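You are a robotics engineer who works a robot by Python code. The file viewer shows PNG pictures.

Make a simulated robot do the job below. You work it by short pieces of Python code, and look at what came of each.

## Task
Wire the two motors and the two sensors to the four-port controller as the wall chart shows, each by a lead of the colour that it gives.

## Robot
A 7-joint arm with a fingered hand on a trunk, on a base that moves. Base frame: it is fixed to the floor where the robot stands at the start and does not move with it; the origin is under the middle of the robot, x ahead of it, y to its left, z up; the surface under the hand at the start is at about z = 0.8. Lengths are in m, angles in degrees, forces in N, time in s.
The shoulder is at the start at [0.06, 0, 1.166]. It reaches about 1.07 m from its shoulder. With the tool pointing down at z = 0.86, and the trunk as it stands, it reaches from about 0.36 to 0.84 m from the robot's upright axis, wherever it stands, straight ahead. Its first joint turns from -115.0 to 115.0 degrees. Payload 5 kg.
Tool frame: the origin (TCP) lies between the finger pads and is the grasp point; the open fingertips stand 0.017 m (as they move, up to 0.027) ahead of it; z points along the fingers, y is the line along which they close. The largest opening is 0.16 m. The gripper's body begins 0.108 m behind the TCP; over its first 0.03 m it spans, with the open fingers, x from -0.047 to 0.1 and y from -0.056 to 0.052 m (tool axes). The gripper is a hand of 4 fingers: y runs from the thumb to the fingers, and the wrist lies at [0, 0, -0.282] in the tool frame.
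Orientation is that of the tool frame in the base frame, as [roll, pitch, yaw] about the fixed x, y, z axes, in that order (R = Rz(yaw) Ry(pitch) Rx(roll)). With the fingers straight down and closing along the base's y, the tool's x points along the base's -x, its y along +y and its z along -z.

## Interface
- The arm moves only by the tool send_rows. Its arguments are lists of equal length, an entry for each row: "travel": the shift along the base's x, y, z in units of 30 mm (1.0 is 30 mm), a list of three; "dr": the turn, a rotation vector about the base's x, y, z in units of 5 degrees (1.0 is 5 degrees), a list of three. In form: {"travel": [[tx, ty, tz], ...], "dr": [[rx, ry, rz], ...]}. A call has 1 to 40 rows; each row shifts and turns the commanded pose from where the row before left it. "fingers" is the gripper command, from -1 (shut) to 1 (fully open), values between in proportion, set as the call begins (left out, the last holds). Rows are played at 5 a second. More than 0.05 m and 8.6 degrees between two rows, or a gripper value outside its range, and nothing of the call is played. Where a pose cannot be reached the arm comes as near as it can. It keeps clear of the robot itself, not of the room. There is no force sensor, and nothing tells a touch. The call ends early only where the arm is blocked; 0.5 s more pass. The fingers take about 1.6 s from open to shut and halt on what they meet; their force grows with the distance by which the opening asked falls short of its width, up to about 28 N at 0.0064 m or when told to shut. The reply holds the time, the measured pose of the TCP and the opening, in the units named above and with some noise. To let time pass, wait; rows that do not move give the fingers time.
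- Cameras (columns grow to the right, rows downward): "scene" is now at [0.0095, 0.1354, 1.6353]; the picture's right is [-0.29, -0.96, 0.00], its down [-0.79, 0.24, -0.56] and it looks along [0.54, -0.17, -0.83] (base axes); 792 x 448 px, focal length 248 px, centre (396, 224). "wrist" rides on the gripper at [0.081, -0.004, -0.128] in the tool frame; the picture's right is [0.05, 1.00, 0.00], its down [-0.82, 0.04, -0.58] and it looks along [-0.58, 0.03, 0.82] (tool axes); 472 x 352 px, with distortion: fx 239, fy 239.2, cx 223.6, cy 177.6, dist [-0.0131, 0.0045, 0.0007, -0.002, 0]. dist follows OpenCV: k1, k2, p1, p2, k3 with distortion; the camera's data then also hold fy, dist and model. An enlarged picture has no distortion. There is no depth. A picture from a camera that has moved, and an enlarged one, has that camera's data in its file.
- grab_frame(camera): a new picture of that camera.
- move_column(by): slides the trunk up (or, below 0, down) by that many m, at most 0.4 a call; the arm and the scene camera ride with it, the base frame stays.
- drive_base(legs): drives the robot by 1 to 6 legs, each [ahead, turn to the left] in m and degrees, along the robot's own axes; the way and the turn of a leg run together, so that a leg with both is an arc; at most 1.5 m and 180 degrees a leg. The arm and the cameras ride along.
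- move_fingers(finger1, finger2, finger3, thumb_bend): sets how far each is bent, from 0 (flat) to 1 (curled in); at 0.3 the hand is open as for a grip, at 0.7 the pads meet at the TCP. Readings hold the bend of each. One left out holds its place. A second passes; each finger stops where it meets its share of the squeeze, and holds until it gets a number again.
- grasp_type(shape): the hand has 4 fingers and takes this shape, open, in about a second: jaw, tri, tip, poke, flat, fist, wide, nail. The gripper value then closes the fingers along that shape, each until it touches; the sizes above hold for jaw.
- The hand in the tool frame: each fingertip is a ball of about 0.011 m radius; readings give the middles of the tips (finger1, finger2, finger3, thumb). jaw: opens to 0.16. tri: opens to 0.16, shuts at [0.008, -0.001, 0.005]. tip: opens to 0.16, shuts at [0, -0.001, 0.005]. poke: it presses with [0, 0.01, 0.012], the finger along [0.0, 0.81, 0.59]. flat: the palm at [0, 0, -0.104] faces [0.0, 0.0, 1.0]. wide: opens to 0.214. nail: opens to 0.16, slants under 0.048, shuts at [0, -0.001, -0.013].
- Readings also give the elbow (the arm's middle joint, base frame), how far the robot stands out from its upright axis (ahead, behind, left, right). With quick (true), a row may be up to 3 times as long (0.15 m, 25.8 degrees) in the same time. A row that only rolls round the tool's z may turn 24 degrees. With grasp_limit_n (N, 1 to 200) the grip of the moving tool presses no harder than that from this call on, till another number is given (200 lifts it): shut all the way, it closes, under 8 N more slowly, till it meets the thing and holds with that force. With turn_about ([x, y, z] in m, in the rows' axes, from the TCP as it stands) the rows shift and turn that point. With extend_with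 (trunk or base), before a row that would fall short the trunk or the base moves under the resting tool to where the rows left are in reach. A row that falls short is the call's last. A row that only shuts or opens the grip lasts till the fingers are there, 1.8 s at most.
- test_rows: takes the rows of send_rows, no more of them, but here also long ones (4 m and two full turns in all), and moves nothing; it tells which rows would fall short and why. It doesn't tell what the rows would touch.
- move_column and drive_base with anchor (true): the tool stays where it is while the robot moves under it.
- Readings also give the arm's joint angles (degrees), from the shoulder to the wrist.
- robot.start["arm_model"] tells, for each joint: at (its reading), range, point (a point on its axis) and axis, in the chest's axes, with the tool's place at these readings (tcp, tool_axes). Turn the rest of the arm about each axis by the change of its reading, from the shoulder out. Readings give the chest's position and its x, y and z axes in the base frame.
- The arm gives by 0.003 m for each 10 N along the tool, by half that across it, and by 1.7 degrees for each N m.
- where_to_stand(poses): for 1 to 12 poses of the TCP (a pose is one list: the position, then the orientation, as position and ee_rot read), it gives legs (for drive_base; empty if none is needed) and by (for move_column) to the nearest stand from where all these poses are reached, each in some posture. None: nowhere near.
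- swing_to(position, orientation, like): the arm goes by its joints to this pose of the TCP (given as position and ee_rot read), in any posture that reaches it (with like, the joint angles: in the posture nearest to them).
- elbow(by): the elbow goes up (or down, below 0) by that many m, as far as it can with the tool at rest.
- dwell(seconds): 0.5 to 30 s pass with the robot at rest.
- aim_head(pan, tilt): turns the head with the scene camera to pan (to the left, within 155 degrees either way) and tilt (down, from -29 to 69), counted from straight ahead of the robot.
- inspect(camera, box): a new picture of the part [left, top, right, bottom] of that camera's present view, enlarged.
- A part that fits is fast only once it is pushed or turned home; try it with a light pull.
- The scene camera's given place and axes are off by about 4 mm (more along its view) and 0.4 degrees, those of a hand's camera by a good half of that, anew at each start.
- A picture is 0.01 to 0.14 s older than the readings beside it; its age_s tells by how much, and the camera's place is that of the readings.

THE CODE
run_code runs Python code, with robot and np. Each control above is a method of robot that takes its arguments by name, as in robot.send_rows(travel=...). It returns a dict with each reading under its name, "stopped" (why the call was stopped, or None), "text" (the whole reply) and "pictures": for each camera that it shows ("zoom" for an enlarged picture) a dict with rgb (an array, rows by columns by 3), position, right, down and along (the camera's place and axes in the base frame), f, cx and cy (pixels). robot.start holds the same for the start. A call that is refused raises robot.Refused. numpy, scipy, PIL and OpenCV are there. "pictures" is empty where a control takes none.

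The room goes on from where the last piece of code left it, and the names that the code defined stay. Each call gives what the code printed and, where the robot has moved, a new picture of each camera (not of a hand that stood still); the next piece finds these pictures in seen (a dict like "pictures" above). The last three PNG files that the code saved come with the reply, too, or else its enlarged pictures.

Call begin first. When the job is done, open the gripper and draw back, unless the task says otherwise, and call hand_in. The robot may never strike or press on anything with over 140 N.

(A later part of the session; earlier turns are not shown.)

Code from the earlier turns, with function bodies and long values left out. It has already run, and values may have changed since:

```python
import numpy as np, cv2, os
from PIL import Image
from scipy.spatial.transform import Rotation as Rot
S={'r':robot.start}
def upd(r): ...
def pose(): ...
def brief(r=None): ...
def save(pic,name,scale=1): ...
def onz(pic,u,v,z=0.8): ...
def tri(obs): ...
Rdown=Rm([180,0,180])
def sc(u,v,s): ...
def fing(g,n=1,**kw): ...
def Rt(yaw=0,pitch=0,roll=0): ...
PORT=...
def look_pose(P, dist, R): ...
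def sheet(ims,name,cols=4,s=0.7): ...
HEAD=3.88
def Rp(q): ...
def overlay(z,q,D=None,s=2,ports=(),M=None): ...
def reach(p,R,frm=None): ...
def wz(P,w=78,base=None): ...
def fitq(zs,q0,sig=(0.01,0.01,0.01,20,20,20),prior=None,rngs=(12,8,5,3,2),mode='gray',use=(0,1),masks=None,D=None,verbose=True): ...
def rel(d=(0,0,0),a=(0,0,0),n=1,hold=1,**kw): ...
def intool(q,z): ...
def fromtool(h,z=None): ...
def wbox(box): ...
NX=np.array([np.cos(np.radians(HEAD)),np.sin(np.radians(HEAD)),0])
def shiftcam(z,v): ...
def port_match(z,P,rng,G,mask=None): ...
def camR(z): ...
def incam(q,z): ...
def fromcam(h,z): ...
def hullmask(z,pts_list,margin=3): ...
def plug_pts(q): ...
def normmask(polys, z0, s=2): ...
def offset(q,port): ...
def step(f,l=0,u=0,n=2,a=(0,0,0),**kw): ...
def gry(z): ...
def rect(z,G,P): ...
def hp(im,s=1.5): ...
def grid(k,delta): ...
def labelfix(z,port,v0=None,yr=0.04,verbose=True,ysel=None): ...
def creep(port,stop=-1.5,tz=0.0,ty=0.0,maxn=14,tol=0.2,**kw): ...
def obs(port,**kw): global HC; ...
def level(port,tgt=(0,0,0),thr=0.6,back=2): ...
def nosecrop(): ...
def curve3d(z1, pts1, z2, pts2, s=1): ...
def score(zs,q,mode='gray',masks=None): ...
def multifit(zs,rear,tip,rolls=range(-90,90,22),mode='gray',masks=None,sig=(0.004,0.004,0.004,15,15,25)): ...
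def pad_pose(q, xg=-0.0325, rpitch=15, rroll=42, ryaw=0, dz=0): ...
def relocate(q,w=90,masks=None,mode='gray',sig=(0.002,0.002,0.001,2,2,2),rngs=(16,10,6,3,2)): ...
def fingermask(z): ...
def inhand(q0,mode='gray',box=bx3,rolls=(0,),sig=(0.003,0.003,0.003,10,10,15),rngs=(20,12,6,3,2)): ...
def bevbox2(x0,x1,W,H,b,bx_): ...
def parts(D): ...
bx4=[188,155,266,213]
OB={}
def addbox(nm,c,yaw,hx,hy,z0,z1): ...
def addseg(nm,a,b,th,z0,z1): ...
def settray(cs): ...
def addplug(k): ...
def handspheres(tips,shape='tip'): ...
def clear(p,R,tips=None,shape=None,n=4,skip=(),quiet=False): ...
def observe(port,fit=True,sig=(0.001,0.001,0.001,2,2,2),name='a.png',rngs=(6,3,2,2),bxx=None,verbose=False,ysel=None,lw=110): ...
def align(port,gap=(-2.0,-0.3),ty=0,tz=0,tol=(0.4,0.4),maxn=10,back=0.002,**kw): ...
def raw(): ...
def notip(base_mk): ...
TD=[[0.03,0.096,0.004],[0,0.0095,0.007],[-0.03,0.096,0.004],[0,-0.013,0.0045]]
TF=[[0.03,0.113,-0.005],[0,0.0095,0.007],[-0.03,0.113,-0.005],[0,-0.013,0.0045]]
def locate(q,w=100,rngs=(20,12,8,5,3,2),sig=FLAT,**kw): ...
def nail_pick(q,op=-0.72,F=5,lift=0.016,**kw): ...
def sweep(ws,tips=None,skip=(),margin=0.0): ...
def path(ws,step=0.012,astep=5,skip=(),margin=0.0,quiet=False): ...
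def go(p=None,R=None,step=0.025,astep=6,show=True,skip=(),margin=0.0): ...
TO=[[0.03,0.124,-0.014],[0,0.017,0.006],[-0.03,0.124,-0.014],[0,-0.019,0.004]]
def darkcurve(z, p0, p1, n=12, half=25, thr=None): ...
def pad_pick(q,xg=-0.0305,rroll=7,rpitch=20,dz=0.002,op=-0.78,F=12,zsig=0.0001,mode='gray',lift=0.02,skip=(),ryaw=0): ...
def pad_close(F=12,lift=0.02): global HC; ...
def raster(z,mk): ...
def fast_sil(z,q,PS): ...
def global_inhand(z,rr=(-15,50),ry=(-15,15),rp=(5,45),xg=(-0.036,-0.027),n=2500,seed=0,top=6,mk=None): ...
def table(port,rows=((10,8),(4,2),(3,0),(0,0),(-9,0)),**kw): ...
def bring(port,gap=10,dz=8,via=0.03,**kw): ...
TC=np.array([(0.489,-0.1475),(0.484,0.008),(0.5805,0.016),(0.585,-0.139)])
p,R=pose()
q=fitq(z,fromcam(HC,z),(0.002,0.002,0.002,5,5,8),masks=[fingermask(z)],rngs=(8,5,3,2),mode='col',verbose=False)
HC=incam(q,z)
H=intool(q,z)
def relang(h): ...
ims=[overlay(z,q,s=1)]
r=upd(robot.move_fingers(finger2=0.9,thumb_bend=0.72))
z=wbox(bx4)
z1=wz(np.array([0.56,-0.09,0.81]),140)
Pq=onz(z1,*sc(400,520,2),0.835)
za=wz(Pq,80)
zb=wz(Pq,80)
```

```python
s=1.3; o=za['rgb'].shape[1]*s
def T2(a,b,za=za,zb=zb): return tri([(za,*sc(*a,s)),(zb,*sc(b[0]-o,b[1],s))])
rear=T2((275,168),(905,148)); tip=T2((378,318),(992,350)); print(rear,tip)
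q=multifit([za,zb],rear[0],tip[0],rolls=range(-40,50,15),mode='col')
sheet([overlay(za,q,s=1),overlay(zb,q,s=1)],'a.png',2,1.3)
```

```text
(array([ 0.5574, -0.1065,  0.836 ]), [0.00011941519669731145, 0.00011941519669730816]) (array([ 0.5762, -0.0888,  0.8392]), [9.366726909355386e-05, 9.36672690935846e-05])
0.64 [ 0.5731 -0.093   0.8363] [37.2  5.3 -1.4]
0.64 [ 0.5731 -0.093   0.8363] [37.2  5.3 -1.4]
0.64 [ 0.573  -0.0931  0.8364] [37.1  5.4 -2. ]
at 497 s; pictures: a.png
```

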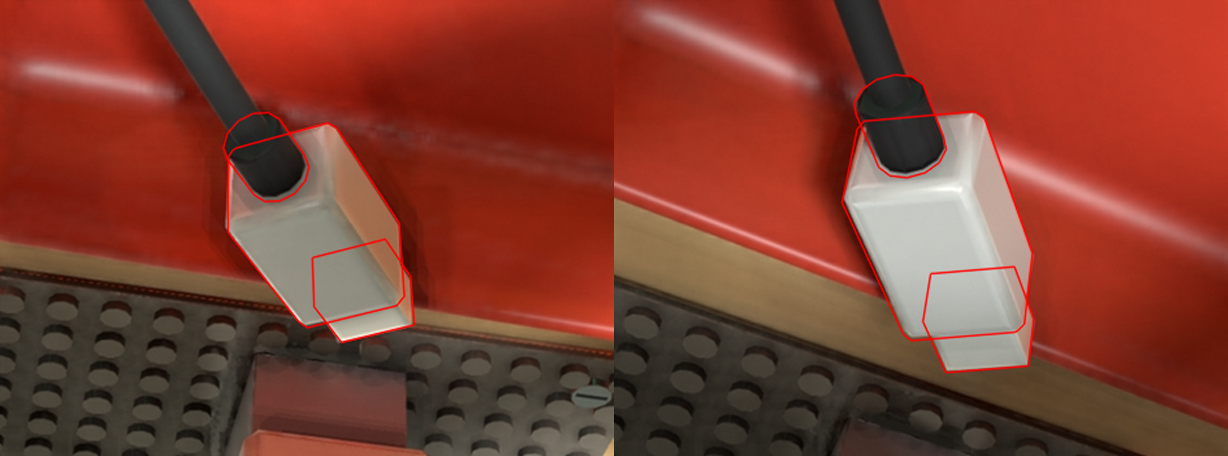

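```python
for rr in (6,12,16,20,25):
  for rp in (15,22):
    out=[]
    for gap in (8,3,0,-9):
        qq=np.r_[PORT['LIFT']-NX*(0.009+gap/1000),HEAD,0,0]; pg,Rg=pad_pose(qq,xg=-0.0305,rpitch=rp,rroll=rr,dz=0.002)
        print(rr,rp,gap,end=' '); clear(pg,Rg,tips=TF,n=3)
for rr in (12,16,20):
    pg,Rg=pad_pose(q,xg=-0.0305,rpitch=20,rroll=rr,dz=0.002); print(rr,reach(pg,Rg) if False else '',end=' '); clear(pg,Rg,tips=TO)
print(TF,TO,TD)
```

```text
6 15 8 [(-1.7, 'tray3', 'f2_0'), (-0.2, 'tray2', 'f2_0'), (14.1, 'BELTlab', 'f3_0')]
6 15 3 [(-1.4, 'tray3', 'f2_0'), (-0.3, 'tray2', 'f2_0'), (9.5, 'BELTlab', 'f3_0')]
6 15 0 [(-0.3, 'tray3', 'f2_0'), (0.1, 'tray2', 'f2_0'), (6.9, 'BELTlab', 'f3_0')]
6 15 -9 [(-0.9, 'BELTlab', 'f3_0'), (4.9, 'tray2', 'f2_0'), (5.9, 'tray3', 'f2_0')]
6 22 8 [(-1.6, 'tray3', 'f2_0'), (-0.1, 'tray2', 'f2_0'), (16.1, 'BELTlab', 'f3_0')]
6 22 3 [(-1.3, 'tray3', 'f2_0'), (-0.2, 'tray2', 'f2_0'), (11.7, 'BELTlab', 'f3_0')]
6 22 0 [(-0.2, 'tray3', 'f2_0'), (0.3, 'tray2', 'f2_0'), (9.1, 'BELTlab', 'f3_0')]
6 22 -9 [(1.7, 'BELTlab', 'f3_0'), (4.9, 'tray2', 'f2_0'), (5.9, 'tray3', 'f2_0')]
12 15 8 [(-0.8, 'tray3', 'f2_0'), (0.6, 'tray2', 'f2_0'), (13.5, 'BELTlab', 'f3_0')]
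12 15 3 [(-0.6, 'tray3', 'f2_0'), (0.4, 'tray2', 'f2_0'), (9.0, 'BELTlab', 'f3_0')]
12 15 0 [(0.4, 'tray3', 'f2_0'), (0.8, 'tray2', 'f2_0'), (6.5, 'BELTlab', 'f3_0')]
12 15 -9 [(0.2, 'BELTlab', 'f3_0'), (5.7, 'tray2', 'f2_0'), (6.4, 'tray3', 'f2_0')]
12 22 8 [(-0.8, 'tray3', 'f2_0'), (0.6, 'tray2', 'f2_0'), (16.3, 'BELTlab', 'f3_0')]
12 22 3 [(-0.5, 'tray3', 'f2_0'), (0.5, 'tray2', 'f2_0'), (11.8, 'BELTlab', 'f3_0')]
12 22 0 [(0.6, 'tray3', 'f2_0'), (1.0, 'tray2', 'f2_0'), (9.3, 'BELTlab', 'f3_0')]
12 22 -9 [(2.9, 'BELTlab', 'f3_0'), (5.9, 'tray2', 'f2_0'), (6.6, 'tray3', 'f2_0')]
16 15 8 [(-0.2, 'tray3', 'f2_0'), (1.1, 'tray2', 'f2_0'), (15.4, 'BELTlab', 'f3_0')]
16 15 3 [(0.0, 'tray3', 'f2_0'), (1.0, 'tray2', 'f2_0'), (11.4, 'BELTlab', 'f3_0')]
16 15 0 [(0.9, 'tray3', 'f2_0'), (1.4, 'tray2', 'f2_0'), (9.1, 'BELTlab', 'f3_0')]
16 15 -9 [(3.9, 'BELTlab', 'f3_0'), (6.0, 'tray2', 'f2_0'), (6.8, 'tray3', 'f2_0')]
16 22 8 [(-0.2, 'tray3', 'f2_0'), (1.1, 'tray2', 'f2_0'), (18.7, 'table', 'thumbnail')]
16 22 3 [(0.1, 'tray3', 'f2_0'), (1.0, 'tray2', 'f2_0'), (14.8, 'BELTlab', 'f3_0')]
16 22 0 [(1.1, 'tray3', 'f2_0'), (1.5, 'tray2', 'f2_0'), (12.6, 'BELTlab', 'f3_0')]
16 22 -9 [(6.2, 'tray2', 'f2_0'), (7.0, 'tray3', 'f2_0'), (7.2, 'BELTlab', 'f3_0')]
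20 15 8 [(-0.6, 'tray3', 'f2nail'), (1.4, 'tray2', 'f2nail'), (17.3, 'table', 'thumbnail')]
20 15 3 [(0.6, 'tray3', 'f2_0'), (1.5, 'tray2', 'f2_0'), (15.2, 'bootA', 'thumb1')]
20 15 0 [(1.5, 'tray3', 'f2_0'), (1.9, 'tray2', 'f2_0'), (13.8, 'BELTlab', 'f3_0')]
20 15 -9 [(6.5, 'tray2', 'f2_0'), (7.1, 'tray3', 'f2_0'), (9.8, 'BELTlab', 'f3_0')]
20 22 8 [(-0.1, 'tray3', 'f2nail'), (1.5, 'tray2', 'f2nail'), (15.4, 'yel', 'thumbdrum2')]
20 22 3 [(0.7, 'tray3', 'f2_0'), (1.6, 'tray2', 'f2_0'), (17.1, 'bootA', 'thumb1')]
20 22 0 [(1.7, 'tray3', 'f2_0'), (2.1, 'tray2', 'f2_0'), (15.4, 'bootA', 'thumb1')]
20 22 -9 [(6.7, 'tray2', 'f2_0'), (7.4, 'tray3', 'f2_0'), (11.4, 'bootA', 'thumb1')]
25 15 8 [(-1.1, 'tray3', 'f2nail'), (0.8, 'tray2', 'f2nail'), (12.4, 'bootA', 'thumbdrum2')]
25 15 3 [(1.4, 'tray3', 'f2_0'), (1.8, 'tray2', 'f2nail'), (10.9, 'bootA', 'thumbdrum2')]
25 15 0 [(2.3, 'tray3', 'f2_0'), (2.7, 'tray2', 'f2_0'), (9.2, 'bootA', 'thumb1')]
25 15 -9 [(5.6, 'bootA', 'thumb1'), (7.0, 'tray2', 'f2_0'), (7.7, 'tray3', 'f2_0')]
25 22 8 [(-0.2, 'tray3', 'f2nail'), (1.1, 'tray2', 'f2nail'), (12.0, 'yel', 'thumbdrum2')]
25 22 3 [(1.5, 'tray3', 'f2_0'), (2.4, 'tray2', 'f2_0'), (12.7, 'bootA', 'thumbdrum2')]
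25 22 0 [(2.4, 'tray3', 'f2_0'), (2.8, 'tray2', 'f2_0'), (11.5, 'bootA', 'thumbdrum2')]
25 22 -9 [(6.3, 'bootA', 'thumb1'), (7.2, 'tray2', 'f2_0'), (7.9, 'tray3', 'f2_0')]
12  [(2.4, 'tray3', 'thumb0'), (12.0, 'tray2', 'thumb0'), (21.9, 'table', 'thumbnail'), (33.2, 'tray0', 'f2_drum1')]
16  [(1.2, 'tray3', 'thumb0'), (11.5, 'tray2', 'thumb0'), (20.5, 'table', 'thumbnail'), (33.6, 'LIFTlab', 'thumbdrum2')]
20  [(-0.3, 'tray3', 'thumb0'), (10.6, 'tray2', 'thumbdrum1'), (19.2, 'table', 'thumbnail'), (32.8, 'LIFTlab', 'thumbdrum2')]
[[0.03, 0.113, -0.005], [0, 0.0095, 0.007], [-0.03, 0.113, -0.005], [0, -0.013, 0.0045]] [[0.03, 0.124, -0.014], [0, 0.017, 0.006], [-0.03, 0.124, -0.014], [0, -0.019, 0.004]] [[0.03, 0.096, 0.004], [0, 0.0095, 0.007], [-0.03, 0.096, 0.004], [0, -0.013, 0.0045]]
at 497 s; pictures: none, as the robot has not moved
```

```python
fing(-0.6,1)
q2=pad_pick(q,rroll=16,rpitch=20,dz=0.002,op=-0.8,mode='col')
Image.fromarray(overlay(S['z0'],q2)).save('a.png'); print(q2)
```

```text
g -0.6 w 0.0323 bend [0.03, 0.62, 0.02, 0.62] tips [[0.0297, 0.1231, -0.0139], [-0.0004, 0.0261, 0.0059], [-0.0303, 0.124, -0.0149], [0.0011, -0.0291, 0.004]]
[(1.2, 'tray3', 'thumb0'), (11.5, 'tray2', 'thumb0'), (20.5, 'table', 'thumbnail'), (33.6, 'LIFTlab', 'thumbdrum2')]
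g -0.8 w 0.0157 bend [0.04, 0.7, 0.04, 0.66] tips [[0.0303, 0.121, -0.0116], [0.0002, 0.0135, 0.004], [-0.0305, 0.1217, -0.011], [0.0006, -0.0177, 0.0036]]
t 502.5 pos [0.5479, -0.1175, 0.887] rot [165.0, 14.1, -147.9] w 0.0173 stop None J [43.6, 56.3, 84.3, 99.7, -67.5, 72.6, -93.0] elbow [0.2749, -0.5143, 1.1993]
q [ 0.5725 -0.0941  0.8362] [38.2  4.9  0.3] n 101 med 0.23 sd [0.09 0.09 0.1 ] [0.2 0.3 0.4]
q [ 0.5733 -0.0931  0.8362] [38.7  4.5  0.2] n 93 med 0.19 sd [0.1  0.11 0.1 ] [0.1 0.3 0.5]
[  0.8   1.1 -11.1]
q [ 0.5735 -0.0937  0.8362] [39.4  4.   0.6] n 108 med 0.24 sd [0.11 0.11 0.1 ] [0.1 0.4 0.4]
left [ 0.4 -0.4 -1.3]
t 505.2 pos [0.5485, -0.113, 0.8472] rot [165.0, 14.1, -147.9] w 0.0173 stop None J [42.0, 58.3, 80.9, 101.4, -69.0, 68.0, -90.2] elbow [0.2879, -0.5149, 1.1843]
[ 0.5735 -0.0937  0.8362 39.4046  4.0381  0.5699]
at 505 s; pictures: scene, wrist, a.png
```

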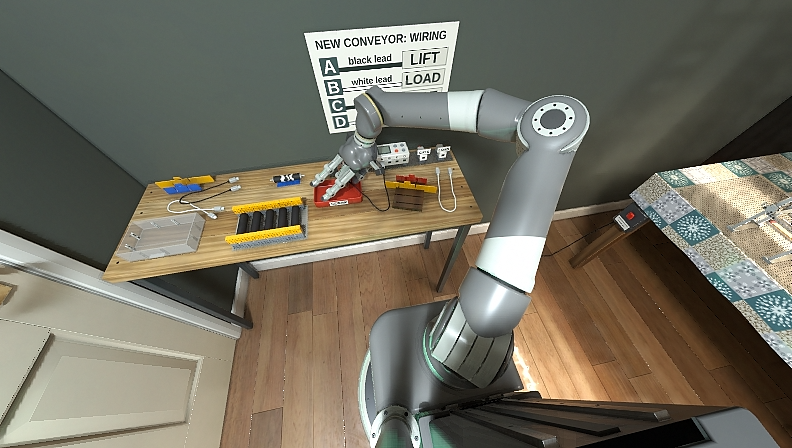

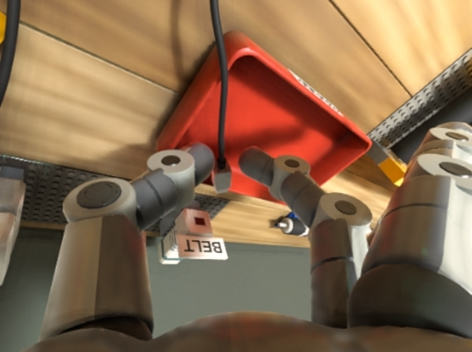

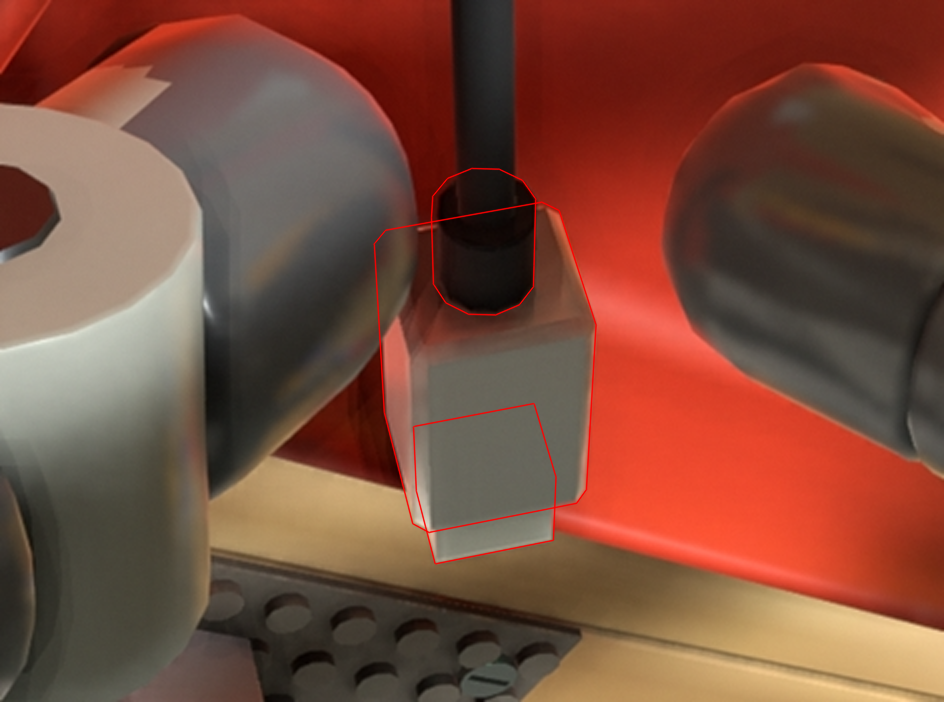

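```python
print(S['r']['fingertips'])
rel([0,0,-0.0008])
pad_close(lift=0.016)
z=wbox(bx4); q=global_inhand(z,n=1500); HC=incam(q,z); H=intool(q,z); print(q,relang(H))
Image.fromarray(overlay(z,q,M=S['M'][0])).save('b.png')
```

```text
[[0.0301, 0.1228, -0.0132], [0.0, 0.0184, 0.0064], [-0.0302, 0.1231, -0.0132], [-0.0004, -0.0201, 0.0033]]
g -1 w 0.0 bend [0.09, 0.71, 0.1, 0.7] tips [[0.0302, 0.1152, -0.0061], [0.0003, 0.0072, 0.0052], [-0.031, 0.1125, -0.0054], [0.0011, -0.0113, 0.0046]]
g -1 w 0.0 bend [0.21, 0.71, 0.21, 0.7] tips [[0.0299, 0.1019, 0.0016], [-0.0005, 0.0053, 0.0058], [-0.0298, 0.1003, 0.0023], [-0.0001, -0.0091, 0.0044]]
[[0.0298, 0.1179, -0.0085], [-0.0005, 0.0053, 0.0058], [-0.0302, 0.1179, -0.0091], [-0.0001, -0.0091, 0.0044]]
1.0 rel roll,yaw,pitch [-14.4 -12.5  37.4] pinch in plug [-35.   -0.6   4.7] dep 194.3
0.54 rel roll,yaw,pitch [-13.9 -11.7  30.9] pinch in plug [-27.9   2.   -2.7] dep 185.0
0.0 rel roll,yaw,pitch [48.8 10.3 22. ] pinch in plug [-28.4  -3.5   5. ] dep 186.7
[ 0.5661 -0.0861  0.8415 54.5403 18.1872 34.4635] [-14.4 -12.5  37.4]
at 511 s; pictures: scene, wrist, a.png, b.png
```

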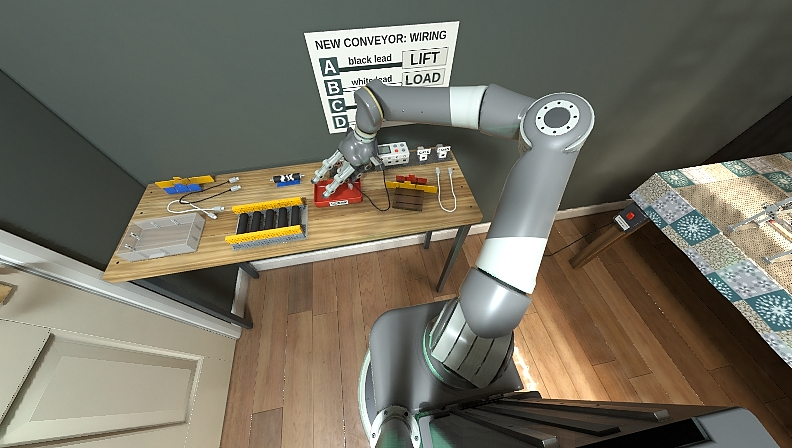

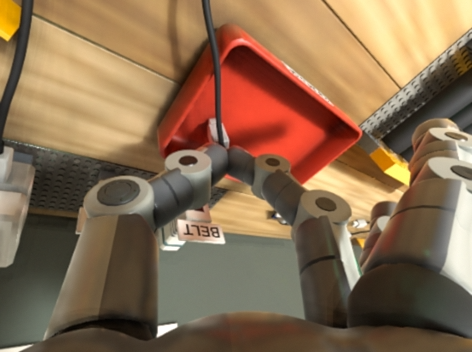

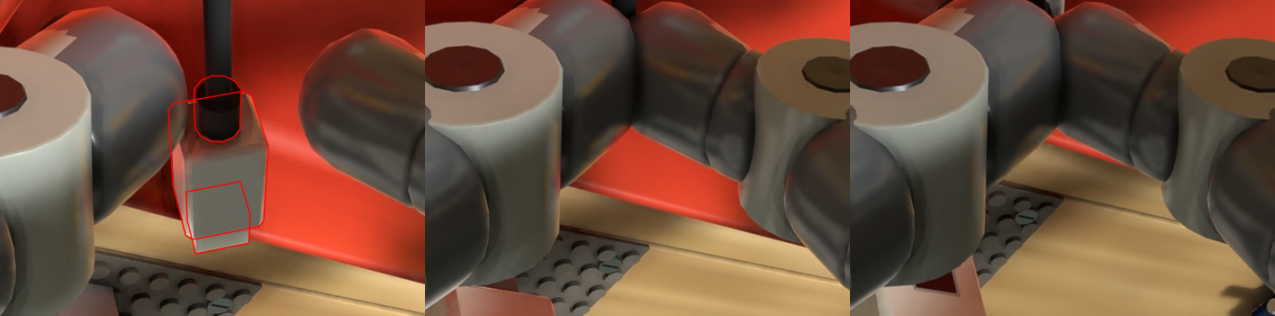

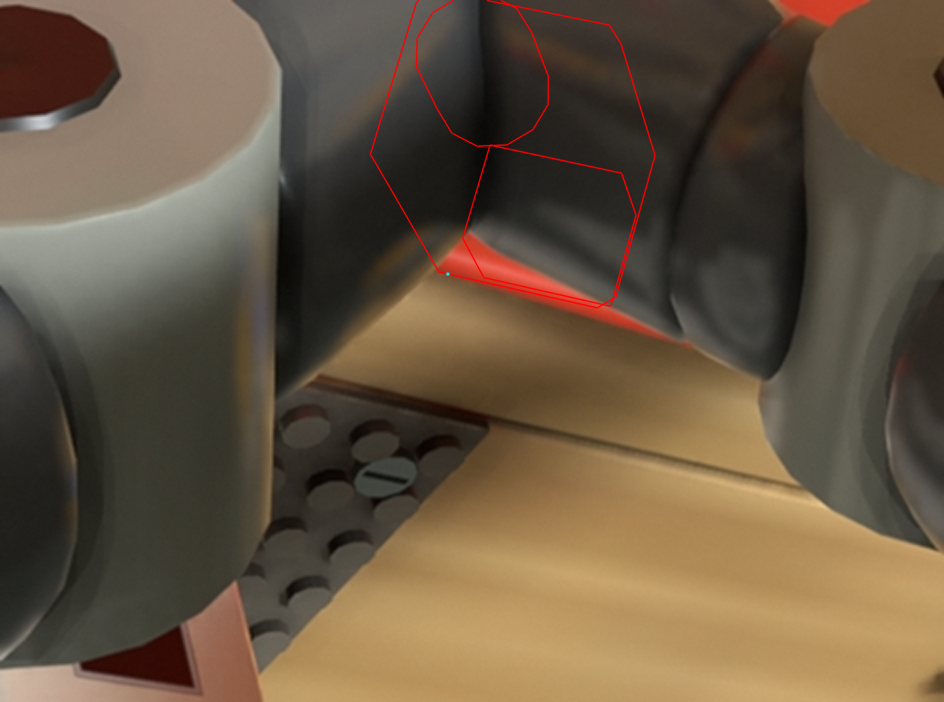

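```python
fing(-0.6,1)
Pq=np.array([0.558,-0.10,0.812])
go(look_pose(Pq,0.215,Rt(HEAD+30,5))+[-0.01,-0.005,0.0],Rt(HEAD+30,5)); rel()
za=wz(Pq,100)
go(pose()[0]+[-0.005,0.04,0.0],Rt(HEAD+15,5)); rel()
zb=wz(Pq,100)
sheet([za['rgb'],zb['rgb']],'a.png',2,1.3)
```

```text
g -0.6 w 0.0325 bend [0.03, 0.62, 0.02, 0.62] tips [[0.0305, 0.1224, -0.0131], [0.0005, 0.0272, 0.0049], [-0.0309, 0.124, -0.0144], [-0.0002, -0.0277, 0.0038]]
t 512.8 pos [0.5101, -0.1333, 0.8579] rot [180.0, 5.1, -146.1] w 0.0329 stop None J [35.9, 47.0, 76.8, 104.4, -73.4, 78.1, -86.2] elbow [0.2672, -0.4593, 1.2426]
t 514.4 pos [0.5064, -0.0933, 0.8558] rot [-180.0, 4.8, -161.5] w 0.0326 stop None J [28.1, 45.7, 73.1, 101.7, -72.7, 78.3, -67.8] elbow [0.2769, -0.4182, 1.2461]
at 515 s; pictures: scene, wrist, a.png
```

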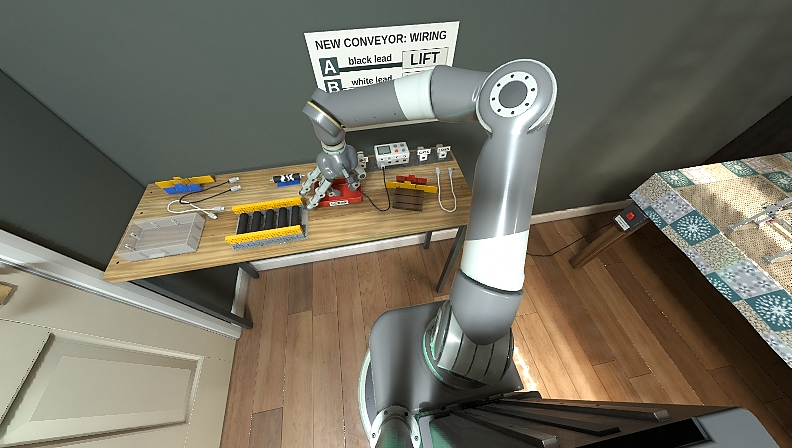

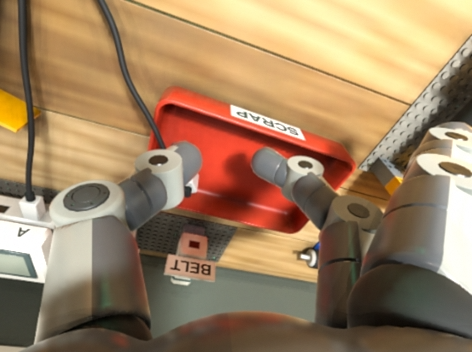

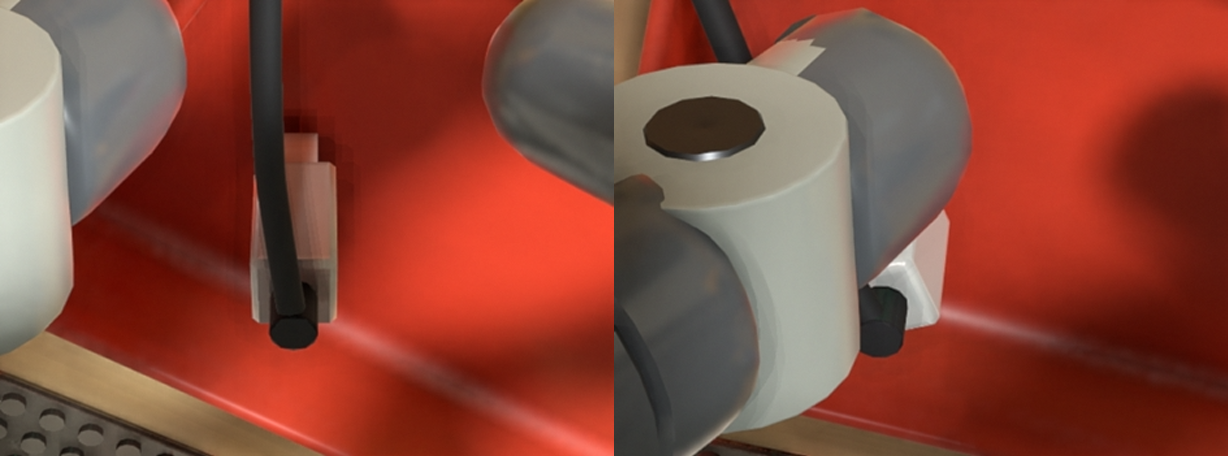

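```python
TB=[[0.03,0.118,-0.009],[0,0.015,0.006],[-0.03,0.118,-0.009],[0,-0.018,0.0045]]
for port in ('LIFT','BELT','GATE','LOAD'):
 for rp in (20,30,40):
  for xg in (-0.017,):
    for gap in (5,-9):
        qq=np.r_[PORT[port]-NX*(0.009+gap/1000),HEAD,0,0]; pg,Rg=pad_pose(qq,xg=xg,rpitch=rp,rroll=0,dz=0.0)
        print(port,rp,xg,gap,end=' '); clear(pg,Rg,tips=TB,n=4)
print(OB['BELTlab'],OB['BELT'])
```

```text
LIFT 20 -0.017 5 [(1.8, 'tray2', 'f2_0'), (3.4, 'tray3', 'f2_0'), (6.3, 'BELTlab', 'f3_drum1'), (18.6, 'BELT', 'f3_0')]
LIFT 20 -0.017 -9 [(-2.0, 'BELTlab', 'f3_0'), (-0.0, 'tray2', 'f1_0'), (5.2, 'LIFT', 'thumb0'), (10.0, 'LIFTlab', 'thumbdrum1')]
LIFT 30 -0.017 5 [(1.7, 'tray2', 'f2_0'), (3.4, 'tray3', 'f2_0'), (11.4, 'BELTlab', 'f3_0'), (19.1, 'LIFT', 'thumb0')]
LIFT 30 -0.017 -9 [(-3.6, 'tray2', 'f1_0'), (1.8, 'BELTlab', 'f3_0'), (5.3, 'LIFT', 'thumb0'), (11.7, 'LIFTlab', 'thumb0')]
LIFT 40 -0.017 5 [(1.3, 'tray2', 'f2_0'), (3.1, 'tray3', 'f2_0'), (15.4, 'BELTlab', 'f3_0'), (15.6, 'table', 'f1_0')]
LIFT 40 -0.017 -9 [(-5.2, 'tray2', 'f1_0'), (5.4, 'LIFT', 'thumb0'), (6.0, 'BELTlab', 'f3_0'), (12.3, 'LIFTlab', 'thumb0')]
BELT 20 -0.017 5 [(-0.9, 'tray2', 'thumb0'), (8.9, 'tray1', 'f1_0'), (18.2, 'tray3', 'thumbdrum1'), (19.0, 'BELT', 'thumb0')]
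BELT 20 -0.017 -9 [(5.2, 'BELT', 'thumb0'), (8.7, 'tray1', 'f1_0'), (10.0, 'BELTlab', 'thumbdrum1'), (11.2, 'tray2', 'f2_drum1')]
BELT 30 -0.017 5 [(-1.0, 'tray2', 'thumb0'), (5.4, 'tray1', 'f1_0'), (16.6, 'tray3', 'thumbdrum1'), (19.1, 'BELT', 'thumb0')]
BELT 30 -0.017 -9 [(5.3, 'BELT', 'thumb0'), (5.3, 'tray1', 'f1_0'), (10.3, 'tray2', 'f2_drum1'), (11.7, 'BELTlab', 'thumb0')]
BELT 40 -0.017 5 [(-1.1, 'tray2', 'thumb0'), (1.5, 'tray1', 'f1_0'), (15.3, 'tray3', 'thumbdrum1'), (15.7, 'table', 'f1_0')]
BELT 40 -0.017 -9 [(1.4, 'tray1', 'f1_0'), (5.4, 'BELT', 'thumb0'), (8.7, 'tray2', 'thumbdrum1'), (12.2, 'BELTlab', 'thumb0')]
GATE 20 -0.017 5 [(-6.6, 'red', 'f1_0'), (-4.3, 'ctrl', 'f3_0'), (13.0, 'block', 'f1_0'), (19.0, 'GATE', 'thumb0')]
GATE 20 -0.017 -9 [(-18.3, 'ctrl', 'f3_0'), (5.2, 'GATE', 'thumb0'), (6.0, 'red', 'f1_0'), (10.0, 'GATElab', 'thumbdrum1')]
GATE 30 -0.017 5 [(-9.8, 'red', 'f1_0'), (0.1, 'ctrl', 'f3_0'), (7.5, 'block', 'f1_0'), (13.8, 'redtab', 'f1_1')]
GATE 30 -0.017 -9 [(-13.9, 'ctrl', 'f3_0'), (3.0, 'red', 'f1_0'), (5.3, 'GATE', 'thumb0'), (9.5, 'block', 'f1_0')]
GATE 40 -0.017 5 [(-11.1, 'red', 'f1_0'), (2.4, 'block', 'f1_0'), (5.1, 'ctrl', 'f3_0'), (7.6, 'redtab', 'f1_1')]
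GATE 40 -0.017 -9 [(-8.9, 'ctrl', 'f3_0'), (-0.2, 'red', 'f1_0'), (5.2, 'block', 'f1_0'), (5.4, 'GATE', 'thumb0')]
LOAD 20 -0.017 5 [(1.3, 'ctrl', 'f3_0'), (6.2, 'GATElab', 'f3_drum1'), (14.0, 'block', 'f1_0'), (15.7, 'redtab', 'f1_0')]
LOAD 20 -0.017 -9 [(-2.1, 'GATElab', 'f3_0'), (-1.2, 'ctrl', 'f3_0'), (5.2, 'LOAD', 'thumb0'), (10.0, 'LOADlab', 'thumbdrum1')]
LOAD 30 -0.017 5 [(4.2, 'ctrl', 'f3_0'), (8.7, 'block', 'f1_0'), (11.3, 'GATElab', 'f3_0'), (14.2, 'red', 'f1_0')]
LOAD 30 -0.017 -9 [(-1.2, 'ctrl', 'f3_0'), (1.7, 'GATElab', 'f3_0'), (5.3, 'LOAD', 'thumb0'), (11.7, 'LOADlab', 'thumb0')]
LOAD 40 -0.017 5 [(4.5, 'block', 'f1_0'), (7.9, 'red', 'f1_drum1'), (8.3, 'ctrl', 'f3_0'), (14.6, 'redtab', 'f1_0')]
LOAD 40 -0.017 -9 [(-0.8, 'ctrl', 'f3_0'), (5.4, 'LOAD', 'thumb0'), (5.9, 'GATElab', 'f3_0'), (12.3, 'LOADlab', 'thumb0')]
(array([ 0.6287, -0.0788,  0.8622]), array([[ 0.9977, -0.0677,  0.    ],
       [ 0.0677,  0.9977,  0.    ],
       [ 0.    ,  0.    ,  1.    ]]), array([0.0015, 0.0238, 0.0103])) (array([ 0.6581, -0.0768,  0.8265]), array([[ 0.9977, -0.0677,  0.    ],
       [ 0.0677,  0.9977,  0.    ],
       [ 0.    ,  0.    ,  1.    ]]), array([0.033 , 0.0135, 0.0265]))
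at 515 s; pictures: none, as the robot has not moved
```

```python
fing(0.0,1)
go(look_pose(Pq,0.215,Rt(HEAD+30,5))+[-0.01,-0.005,0.0]+np.array([-0.5,0.83,0])*0.022,Rt(HEAD+30,5)); rel(); za=wz(Pq+[0,0,0.008],90)
go(pose()[0]-np.array([-0.5,0.83,0])*0.055,Rt(HEAD+30,5)); rel(); zb=wz(Pq+[0,0,0.008],90)
sheet([za['rgb'],zb['rgb']],'a.png',2,1.3)
```

```text
g 0.0 w 0.0791 bend [0.03, 0.5, 0.02, 0.5] tips [[0.0303, 0.1219, -0.0117], [0.0004, 0.0499, 0.0063], [-0.0309, 0.124, -0.0144], [0.0006, -0.0526, 0.005]]
t 517.0 pos [0.4996, -0.1135, 0.8555] rot [-179.9, 5.0, -146.2] w 0.0791 stop None J [33.7, 46.7, 76.6, 104.8, -73.2, 77.6, -83.5] elbow [0.2719, -0.4469, 1.2447]
t 518.6 pos [0.5277, -0.1602, 0.8549] rot [180.0, 5.1, -146.3] w 0.0791 stop None J [38.1, 47.8, 76.1, 102.9, -73.6, 78.4, -89.8] elbow [0.2678, -0.4682, 1.2395]
at 519 s; pictures: scene, wrist, a.png
```

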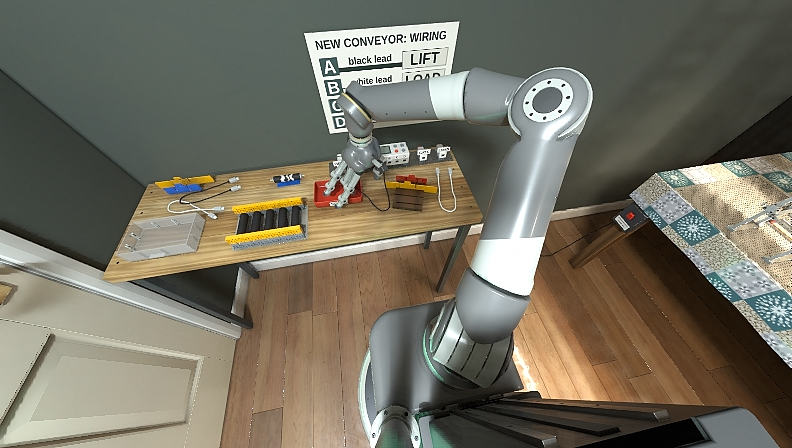

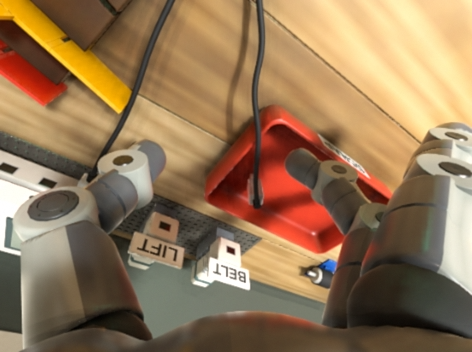

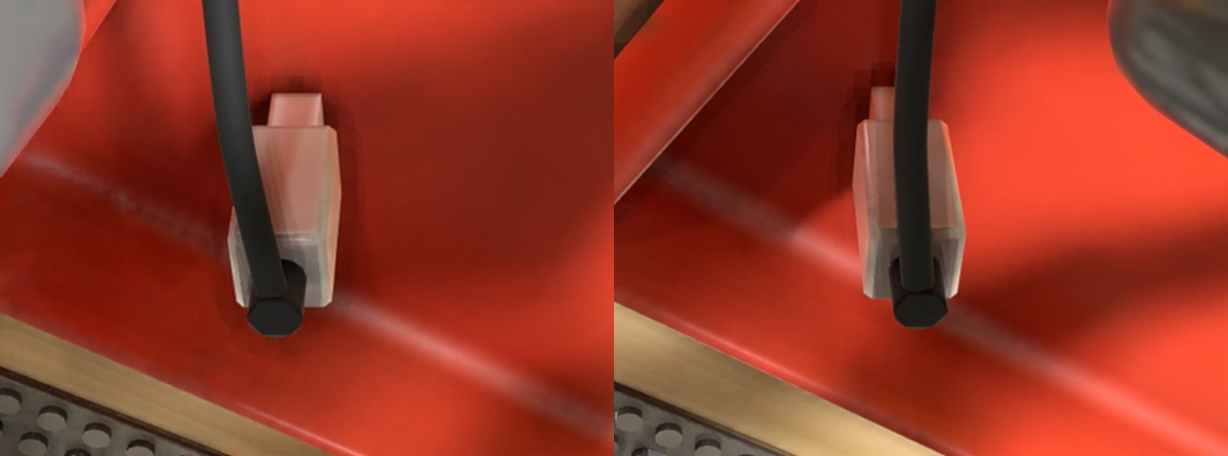

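```python
a=T2((275,318),(921,309),za,zb); b=T2((297,95),(897,88),za,zb); print(a,b)
res_=[]
for ro in (0,90):
  for pi in (80,100):
    q0=np.r_[b[0][:2]+np.array([0.83,0.55])*0.003,0.812,33,pi,ro]
    qq=fitq([za,zb],q0,(0.004,0.004,0.004,20,20,20),rngs=(16,10,6,3,2),mode='col',verbose=False); res_.append((score([za,zb],qq,'col',None),qq)); print(res_[-1],Rp(qq).round(2).T)
qv=max(res_,key=lambda t:t[0])[1]
sheet([overlay(za,qv,s=1),overlay(zb,qv,s=1)],'a.png',2,1.3)
```

```text
(array([ 0.5547, -0.1065,  0.8411]), [0.0003199693103566817, 0.00031996931035675253]) (array([ 0.5501, -0.1099,  0.8046]), [0.0002970576829599476, 0.0002970576829599672])
(np.float64(0.43632304457104276), array([ 0.5537, -0.1078,  0.8111, 33.7396, 86.5993, -8.0593])) [[ 0.05  0.03 -1.  ]
 [-0.67  0.75 -0.01]
 [ 0.74  0.67  0.06]]
(np.float64(0.5009222205237038), array([ 0.5527, -0.1086,  0.8136, 40.0691, 92.6513, -1.8459])) [[-0.04 -0.03 -1.  ]
 [-0.67  0.74  0.  ]
 [ 0.74  0.67 -0.05]]
(np.float64(0.639241937792506), array([ 0.5542, -0.107 ,  0.8121, 39.6976, 90.8246, 92.7266])) [[-0.01 -0.01 -1.  ]
 [ 0.8   0.6  -0.01]
 [ 0.6  -0.8   0.  ]]
(np.float64(0.6366630009681591), array([ 0.5542, -0.107 ,  0.8121, 39.3015, 90.8638, 92.3332])) [[-0.01 -0.01 -1.  ]
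 [ 0.8   0.6  -0.02]
 [ 0.6  -0.8   0.  ]]
at 519 s; pictures: a.png
```

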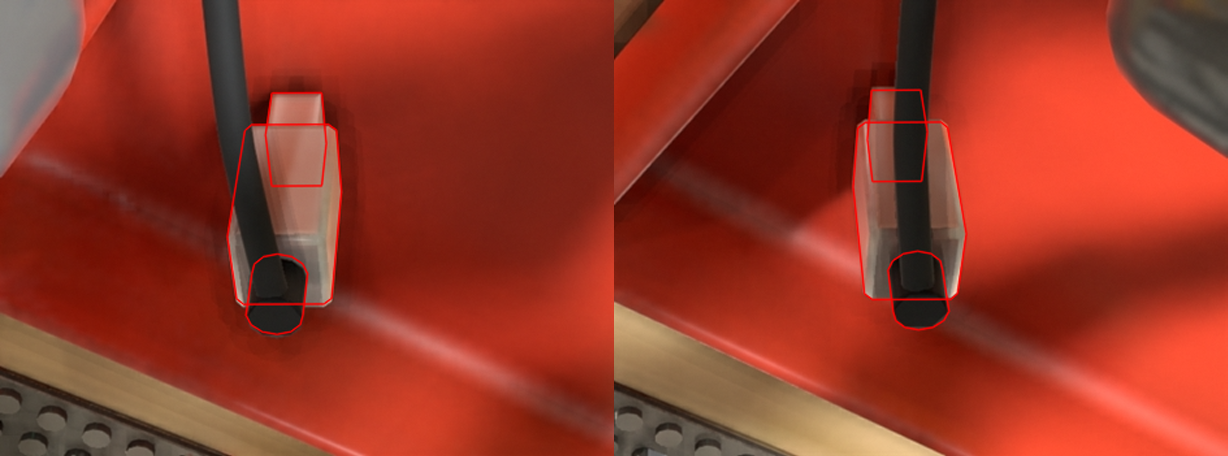

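```python
def vpose(c,h,roll=0,pitch=0):
    R=Rt(h,pitch,roll); return np.array(c)-R@np.array([0,-0.0003,0.0051]),R
c=np.r_[qv[:2],0.829]
for ro in (-8,0,8):
    pg,Rg=vpose(c,37,ro); print(ro,Rg[:,1].round(2),end=' '); clear(pg,Rg,tips=[[0.03,0.123,-0.013],[0,0.021,0.006],[-0.03,0.123,-0.013],[0,-0.023,0.004]])
for h,dd in ((84,(-0.010,0.008)),(84,(-0.012,0.006)),(-6,(-0.010,0.008))):
    pg,Rg=vpose(c+np.r_[dd,0],h); print(h,end=' '); clear(pg,Rg,tips=[[0.03,0.123,-0.013],[0,0.021,0.006],[-0.03,0.123,-0.013],[0,-0.023,0.004]])
fing(-0.72,1)
pg,Rg=vpose(c,37); go(pg+[0,0,0.03],Rg); rel()
z=wz(qv[:3]+[0,0,0.012],90); q2=fitq(z,qv,(0.002,0.002,0.0001,1,1,3),rngs=(10,6,3,2),mode='col',masks=[fingermask(z)]); Image.fromarray(overlay(z,q2)).save('a.png'); print(S['r']['fingertips'])
```

```text
-8 [-0.6   0.79 -0.14] [(-12.2, 'tray1', 'f3_0'), (1.2, 'tray3', 'thumb0'), (2.7, 'tray2', 'thumb0'), (5.4, 'tray0', 'f3_0')]
0 [-0.6  0.8  0. ] [(-1.4, 'tray3', 'thumb0'), (0.9, 'tray2', 'thumb0'), (5.1, 'tray1', 'f3_0'), (12.9, 'tray0', 'f3_0')]
8 [-0.6   0.79  0.14] [(-4.5, 'tray3', 'thumb0'), (-1.6, 'tray2', 'thumb0'), (9.9, 'table', 'thumbnail'), (15.5, 'LIFTlab', 'thumbdrum2')]
84 [(-0.4, 'tray2', 'thumb0'), (6.8, 'tray0', 'f2_drum1'), (8.1, 'BELTlab', 'thumb1'), (13.6, 'table', 'thumbnail')]
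84 [(1.2, 'tray2', 'thumb0'), (6.0, 'tray0', 'f2_drum1'), (10.2, 'BELTlab', 'thumbdrum2'), (13.6, 'table', 'thumbnail')]
-6 [(2.7, 'tray3', 'thumb0'), (6.2, 'tray2', 'f3_0'), (6.5, 'tray1', 'f3_0'), (13.6, 'table', 'thumbnail')]
g -0.72 w 0.0225 bend [0.05, 0.65, 0.07, 0.64] tips [[0.0291, 0.1194, -0.0114], [0.0001, 0.0208, 0.0065], [-0.0304, 0.1168, -0.0087], [0.0, -0.0245, 0.0046]]
t 522.0 pos [0.5537, -0.1079, 0.865] rot [179.6, -0.3, -142.6] w 0.0225 stop None J [23.3, 50.5, 68.9, 87.9, -74.1, 89.7, -99.7] elbow [0.3039, -0.4046, 1.2215]
q [ 0.5544 -0.107   0.8121] [39.4 89.2 95.1] n 72 med 0.59 sd [0.07 0.06 0.1 ] [1.  0.3 1. ]
[[0.0304, 0.1237, -0.015], [-0.0001, 0.0218, 0.0062], [-0.03, 0.1222, -0.0117], [0.0, -0.0245, 0.0046]]
at 523 s; pictures: scene, wrist, a.png
```

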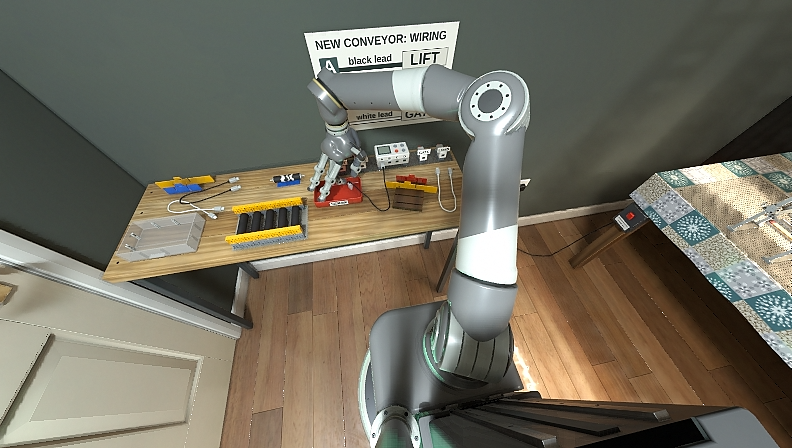

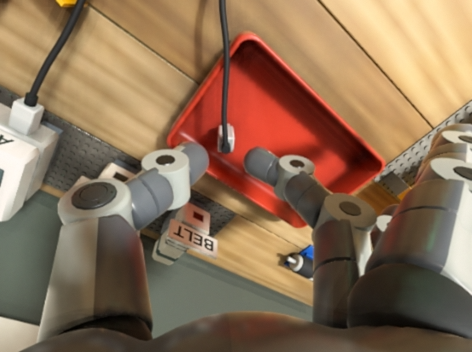

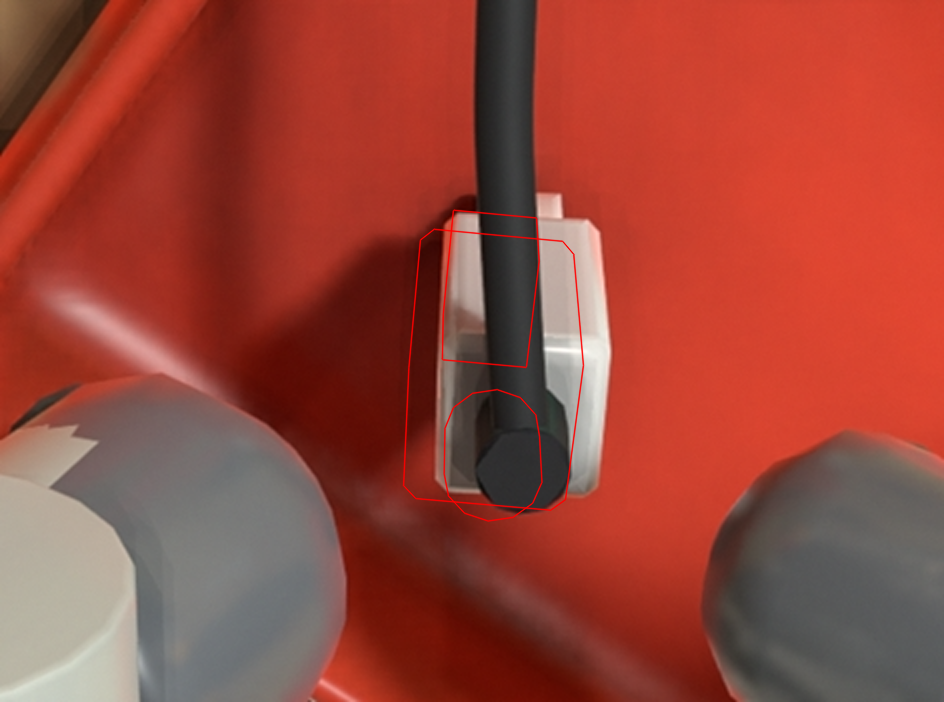

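```python
def vfit(q0,w=90):
    z=wz(q0[:3]+[0,0,0.012],w); best=None
    for dx,dy in ((0,0),(2,0),(-2,0),(0,2),(0,-2)):
        qq=np.array(q0); qq[:2]+=np.array([dx,dy])/1000
        try:
            qq=fitq(z,qq,(0.003,0.003,0.0001,1,1,3),rngs=(12,6,3,2),mode='col',masks=[fingermask(z)],verbose=False); s_=score([z],qq,'col',[fingermask(z)])
            if best is None or s_>best[0]: best=(s_,qq)
        except Exception as e: pass
    print(round(best[0],2),best[1]); return z,best[1]
z,q2=vfit(qv); ims=[overlay(z,q2,s=1)]
fing(-0.76,1)
pg,Rg=vpose(np.r_[q2[:2],0.830],37); d=pg-pose()[0]; rel(d+[0,0,0.012],n=3)
z,q2=vfit(q2); ims.append(overlay(z,q2,s=1))
pg,Rg=vpose(np.r_[q2[:2],0.830],37); d=pg-pose()[0]; print(d); rel(d,n=3)
z,q2=vfit(q2); ims.append(overlay(z,q2,s=1)); pg,Rg=vpose(np.r_[q2[:2],0.830],37); print(pg-pose()[0]); brief(); print(S['r']['fingertips'])
sheet(ims,'a.png',3,0.9)
```

```text
0.79 [ 0.5517 -0.1065  0.8121 39.9272 92.1301 93.9512]
g -0.76 w 0.0184 bend [0.04, 0.68, 0.05, 0.65] tips [[0.029, 0.1216, -0.0124], [0.0003, 0.0159, 0.0051], [-0.0297, 0.1191, -0.0105], [-0.0005, -0.0193, 0.0032]]
0.82 [ 0.5528 -0.1086  0.8121 40.1632 91.6968 92.9529]
[ 0.0031 -0.0036 -0.0123]
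0.84 [ 0.5524 -0.1075  0.8122 40.3241 92.196  93.8502]
[-0.0021  0.0029 -0.0006]
t 525.1 pos [0.5543, -0.1101, 0.8357] rot [179.6, -0.1, -142.7] w 0.0191 stop None J [23.6, 52.7, 68.3, 89.8, -75.6, 86.7, -97.1] elbow [0.3117, -0.4113, 1.2086]
[[0.03, 0.1254, -0.0144], [-0.0001, 0.0203, 0.0059], [-0.03, 0.1243, -0.0148], [-0.0002, -0.0219, 0.0038]]
at 525 s; pictures: scene, wrist, a.png
```

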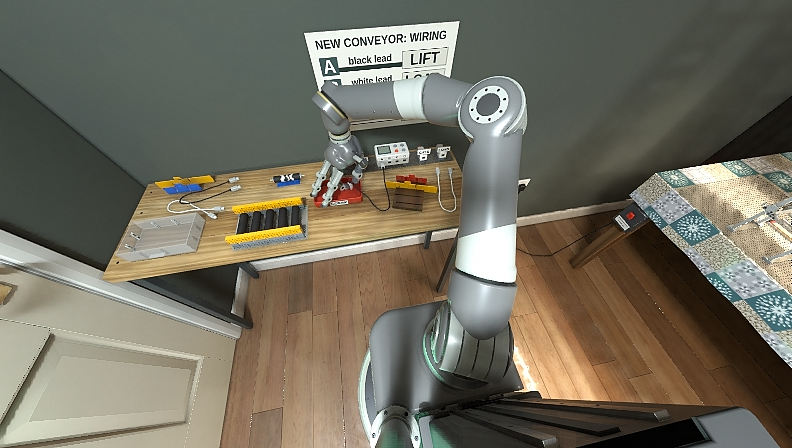

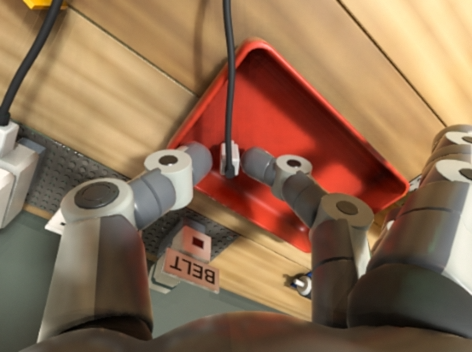

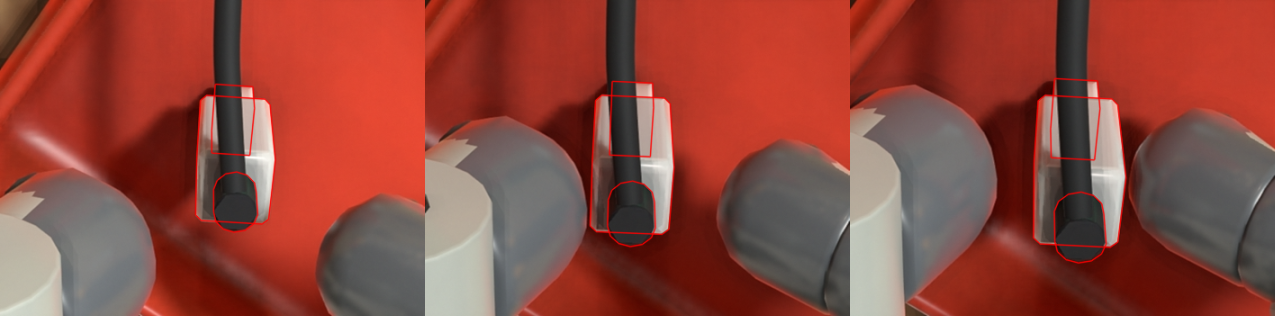

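```python
rel([-0.0012,0.0017,0]); z,q2=vfit(q2); pg,Rg=vpose(np.r_[q2[:2],0.830],37); print(pg-pose()[0]); ims=[overlay(z,q2,s=1)]
fing(-1,2,grasp_limit_n=5); ims.append(wz(q2[:3]+[0,0,0.012],90)['rgb'])
rel([0,0,0.004],n=2); ims.append(wz(q2[:3]+[0,0,0.016],90)['rgb']); brief()
sheet(ims,'a.png',3,0.9)
```

```text
0.87 [ 0.5521 -0.1092  0.8122 40.5927 91.4415 93.9872]
[-0.0007  0.0002 -0.0009]
g -1 w 0.0094 bend [0.17, 0.68, 0.17, 0.67] tips [[0.0299, 0.1076, -0.0019], [-0.0002, 0.0139, 0.006], [-0.0293, 0.1076, -0.0021], [0.0001, -0.017, 0.0038]]
t 528.0 pos [0.5517, -0.1076, 0.8396] rot [179.6, 0.0, -142.7] w 0.0094 stop None J [23.6, 52.3, 68.5, 89.9, -75.3, 86.9, -97.0] elbow [0.3128, -0.4082, 1.2126]
at 528 s; pictures: scene, wrist, a.png
```

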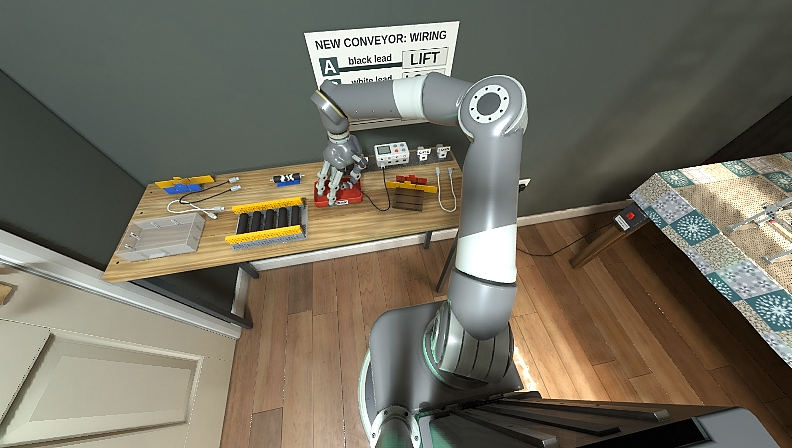

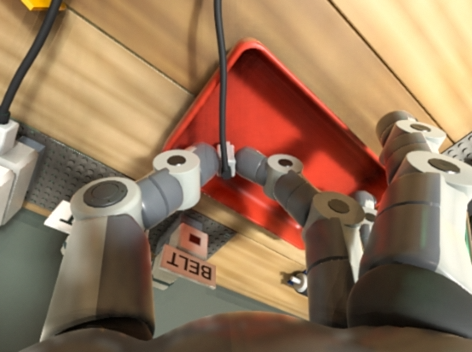

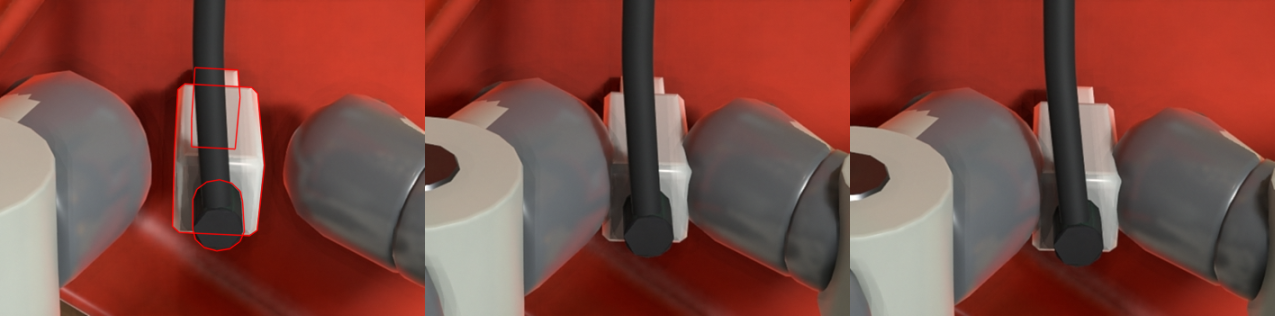

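```python
upd(robot.move_fingers(finger1=0,finger3=0)); print(S['r']['fingertips'])
c2=np.array([0.5445,-0.1015,0.834])
pg,Rg=vpose(c2,88); go(pg,Rg,astep=6); rel()
ims=[wz(c2-[0,0,0.008],90)['rgb']]
rel([0,0,-0.0038],n=2); brief(); ims.append(wz(c2-[0,0,0.008],90)['rgb'])
sheet(ims,'a.png',2,1.2)
```

```text
[[0.0295, 0.108, -0.0023], [-0.0002, 0.0139, 0.006], [-0.0303, 0.109, -0.0034], [0.0001, -0.017, 0.0038]]
t 531.1 pos [0.5439, -0.1019, 0.8387] rot [-179.9, 0.1, -92.1] w 0.1154 stop None J [24.2, 53.7, 71.1, 91.3, -78.2, 88.0, -145.2] elbow [0.3165, -0.4141, 1.2038]
t 532.3 pos [0.5445, -0.1028, 0.8352] rot [-179.9, 0.1, -92.4] w 0.1154 stop None J [24.1, 53.9, 70.9, 91.4, -78.3, 87.6, -144.8] elbow [0.3186, -0.4134, 1.2038]
at 532 s; pictures: scene, wrist, a.png
```

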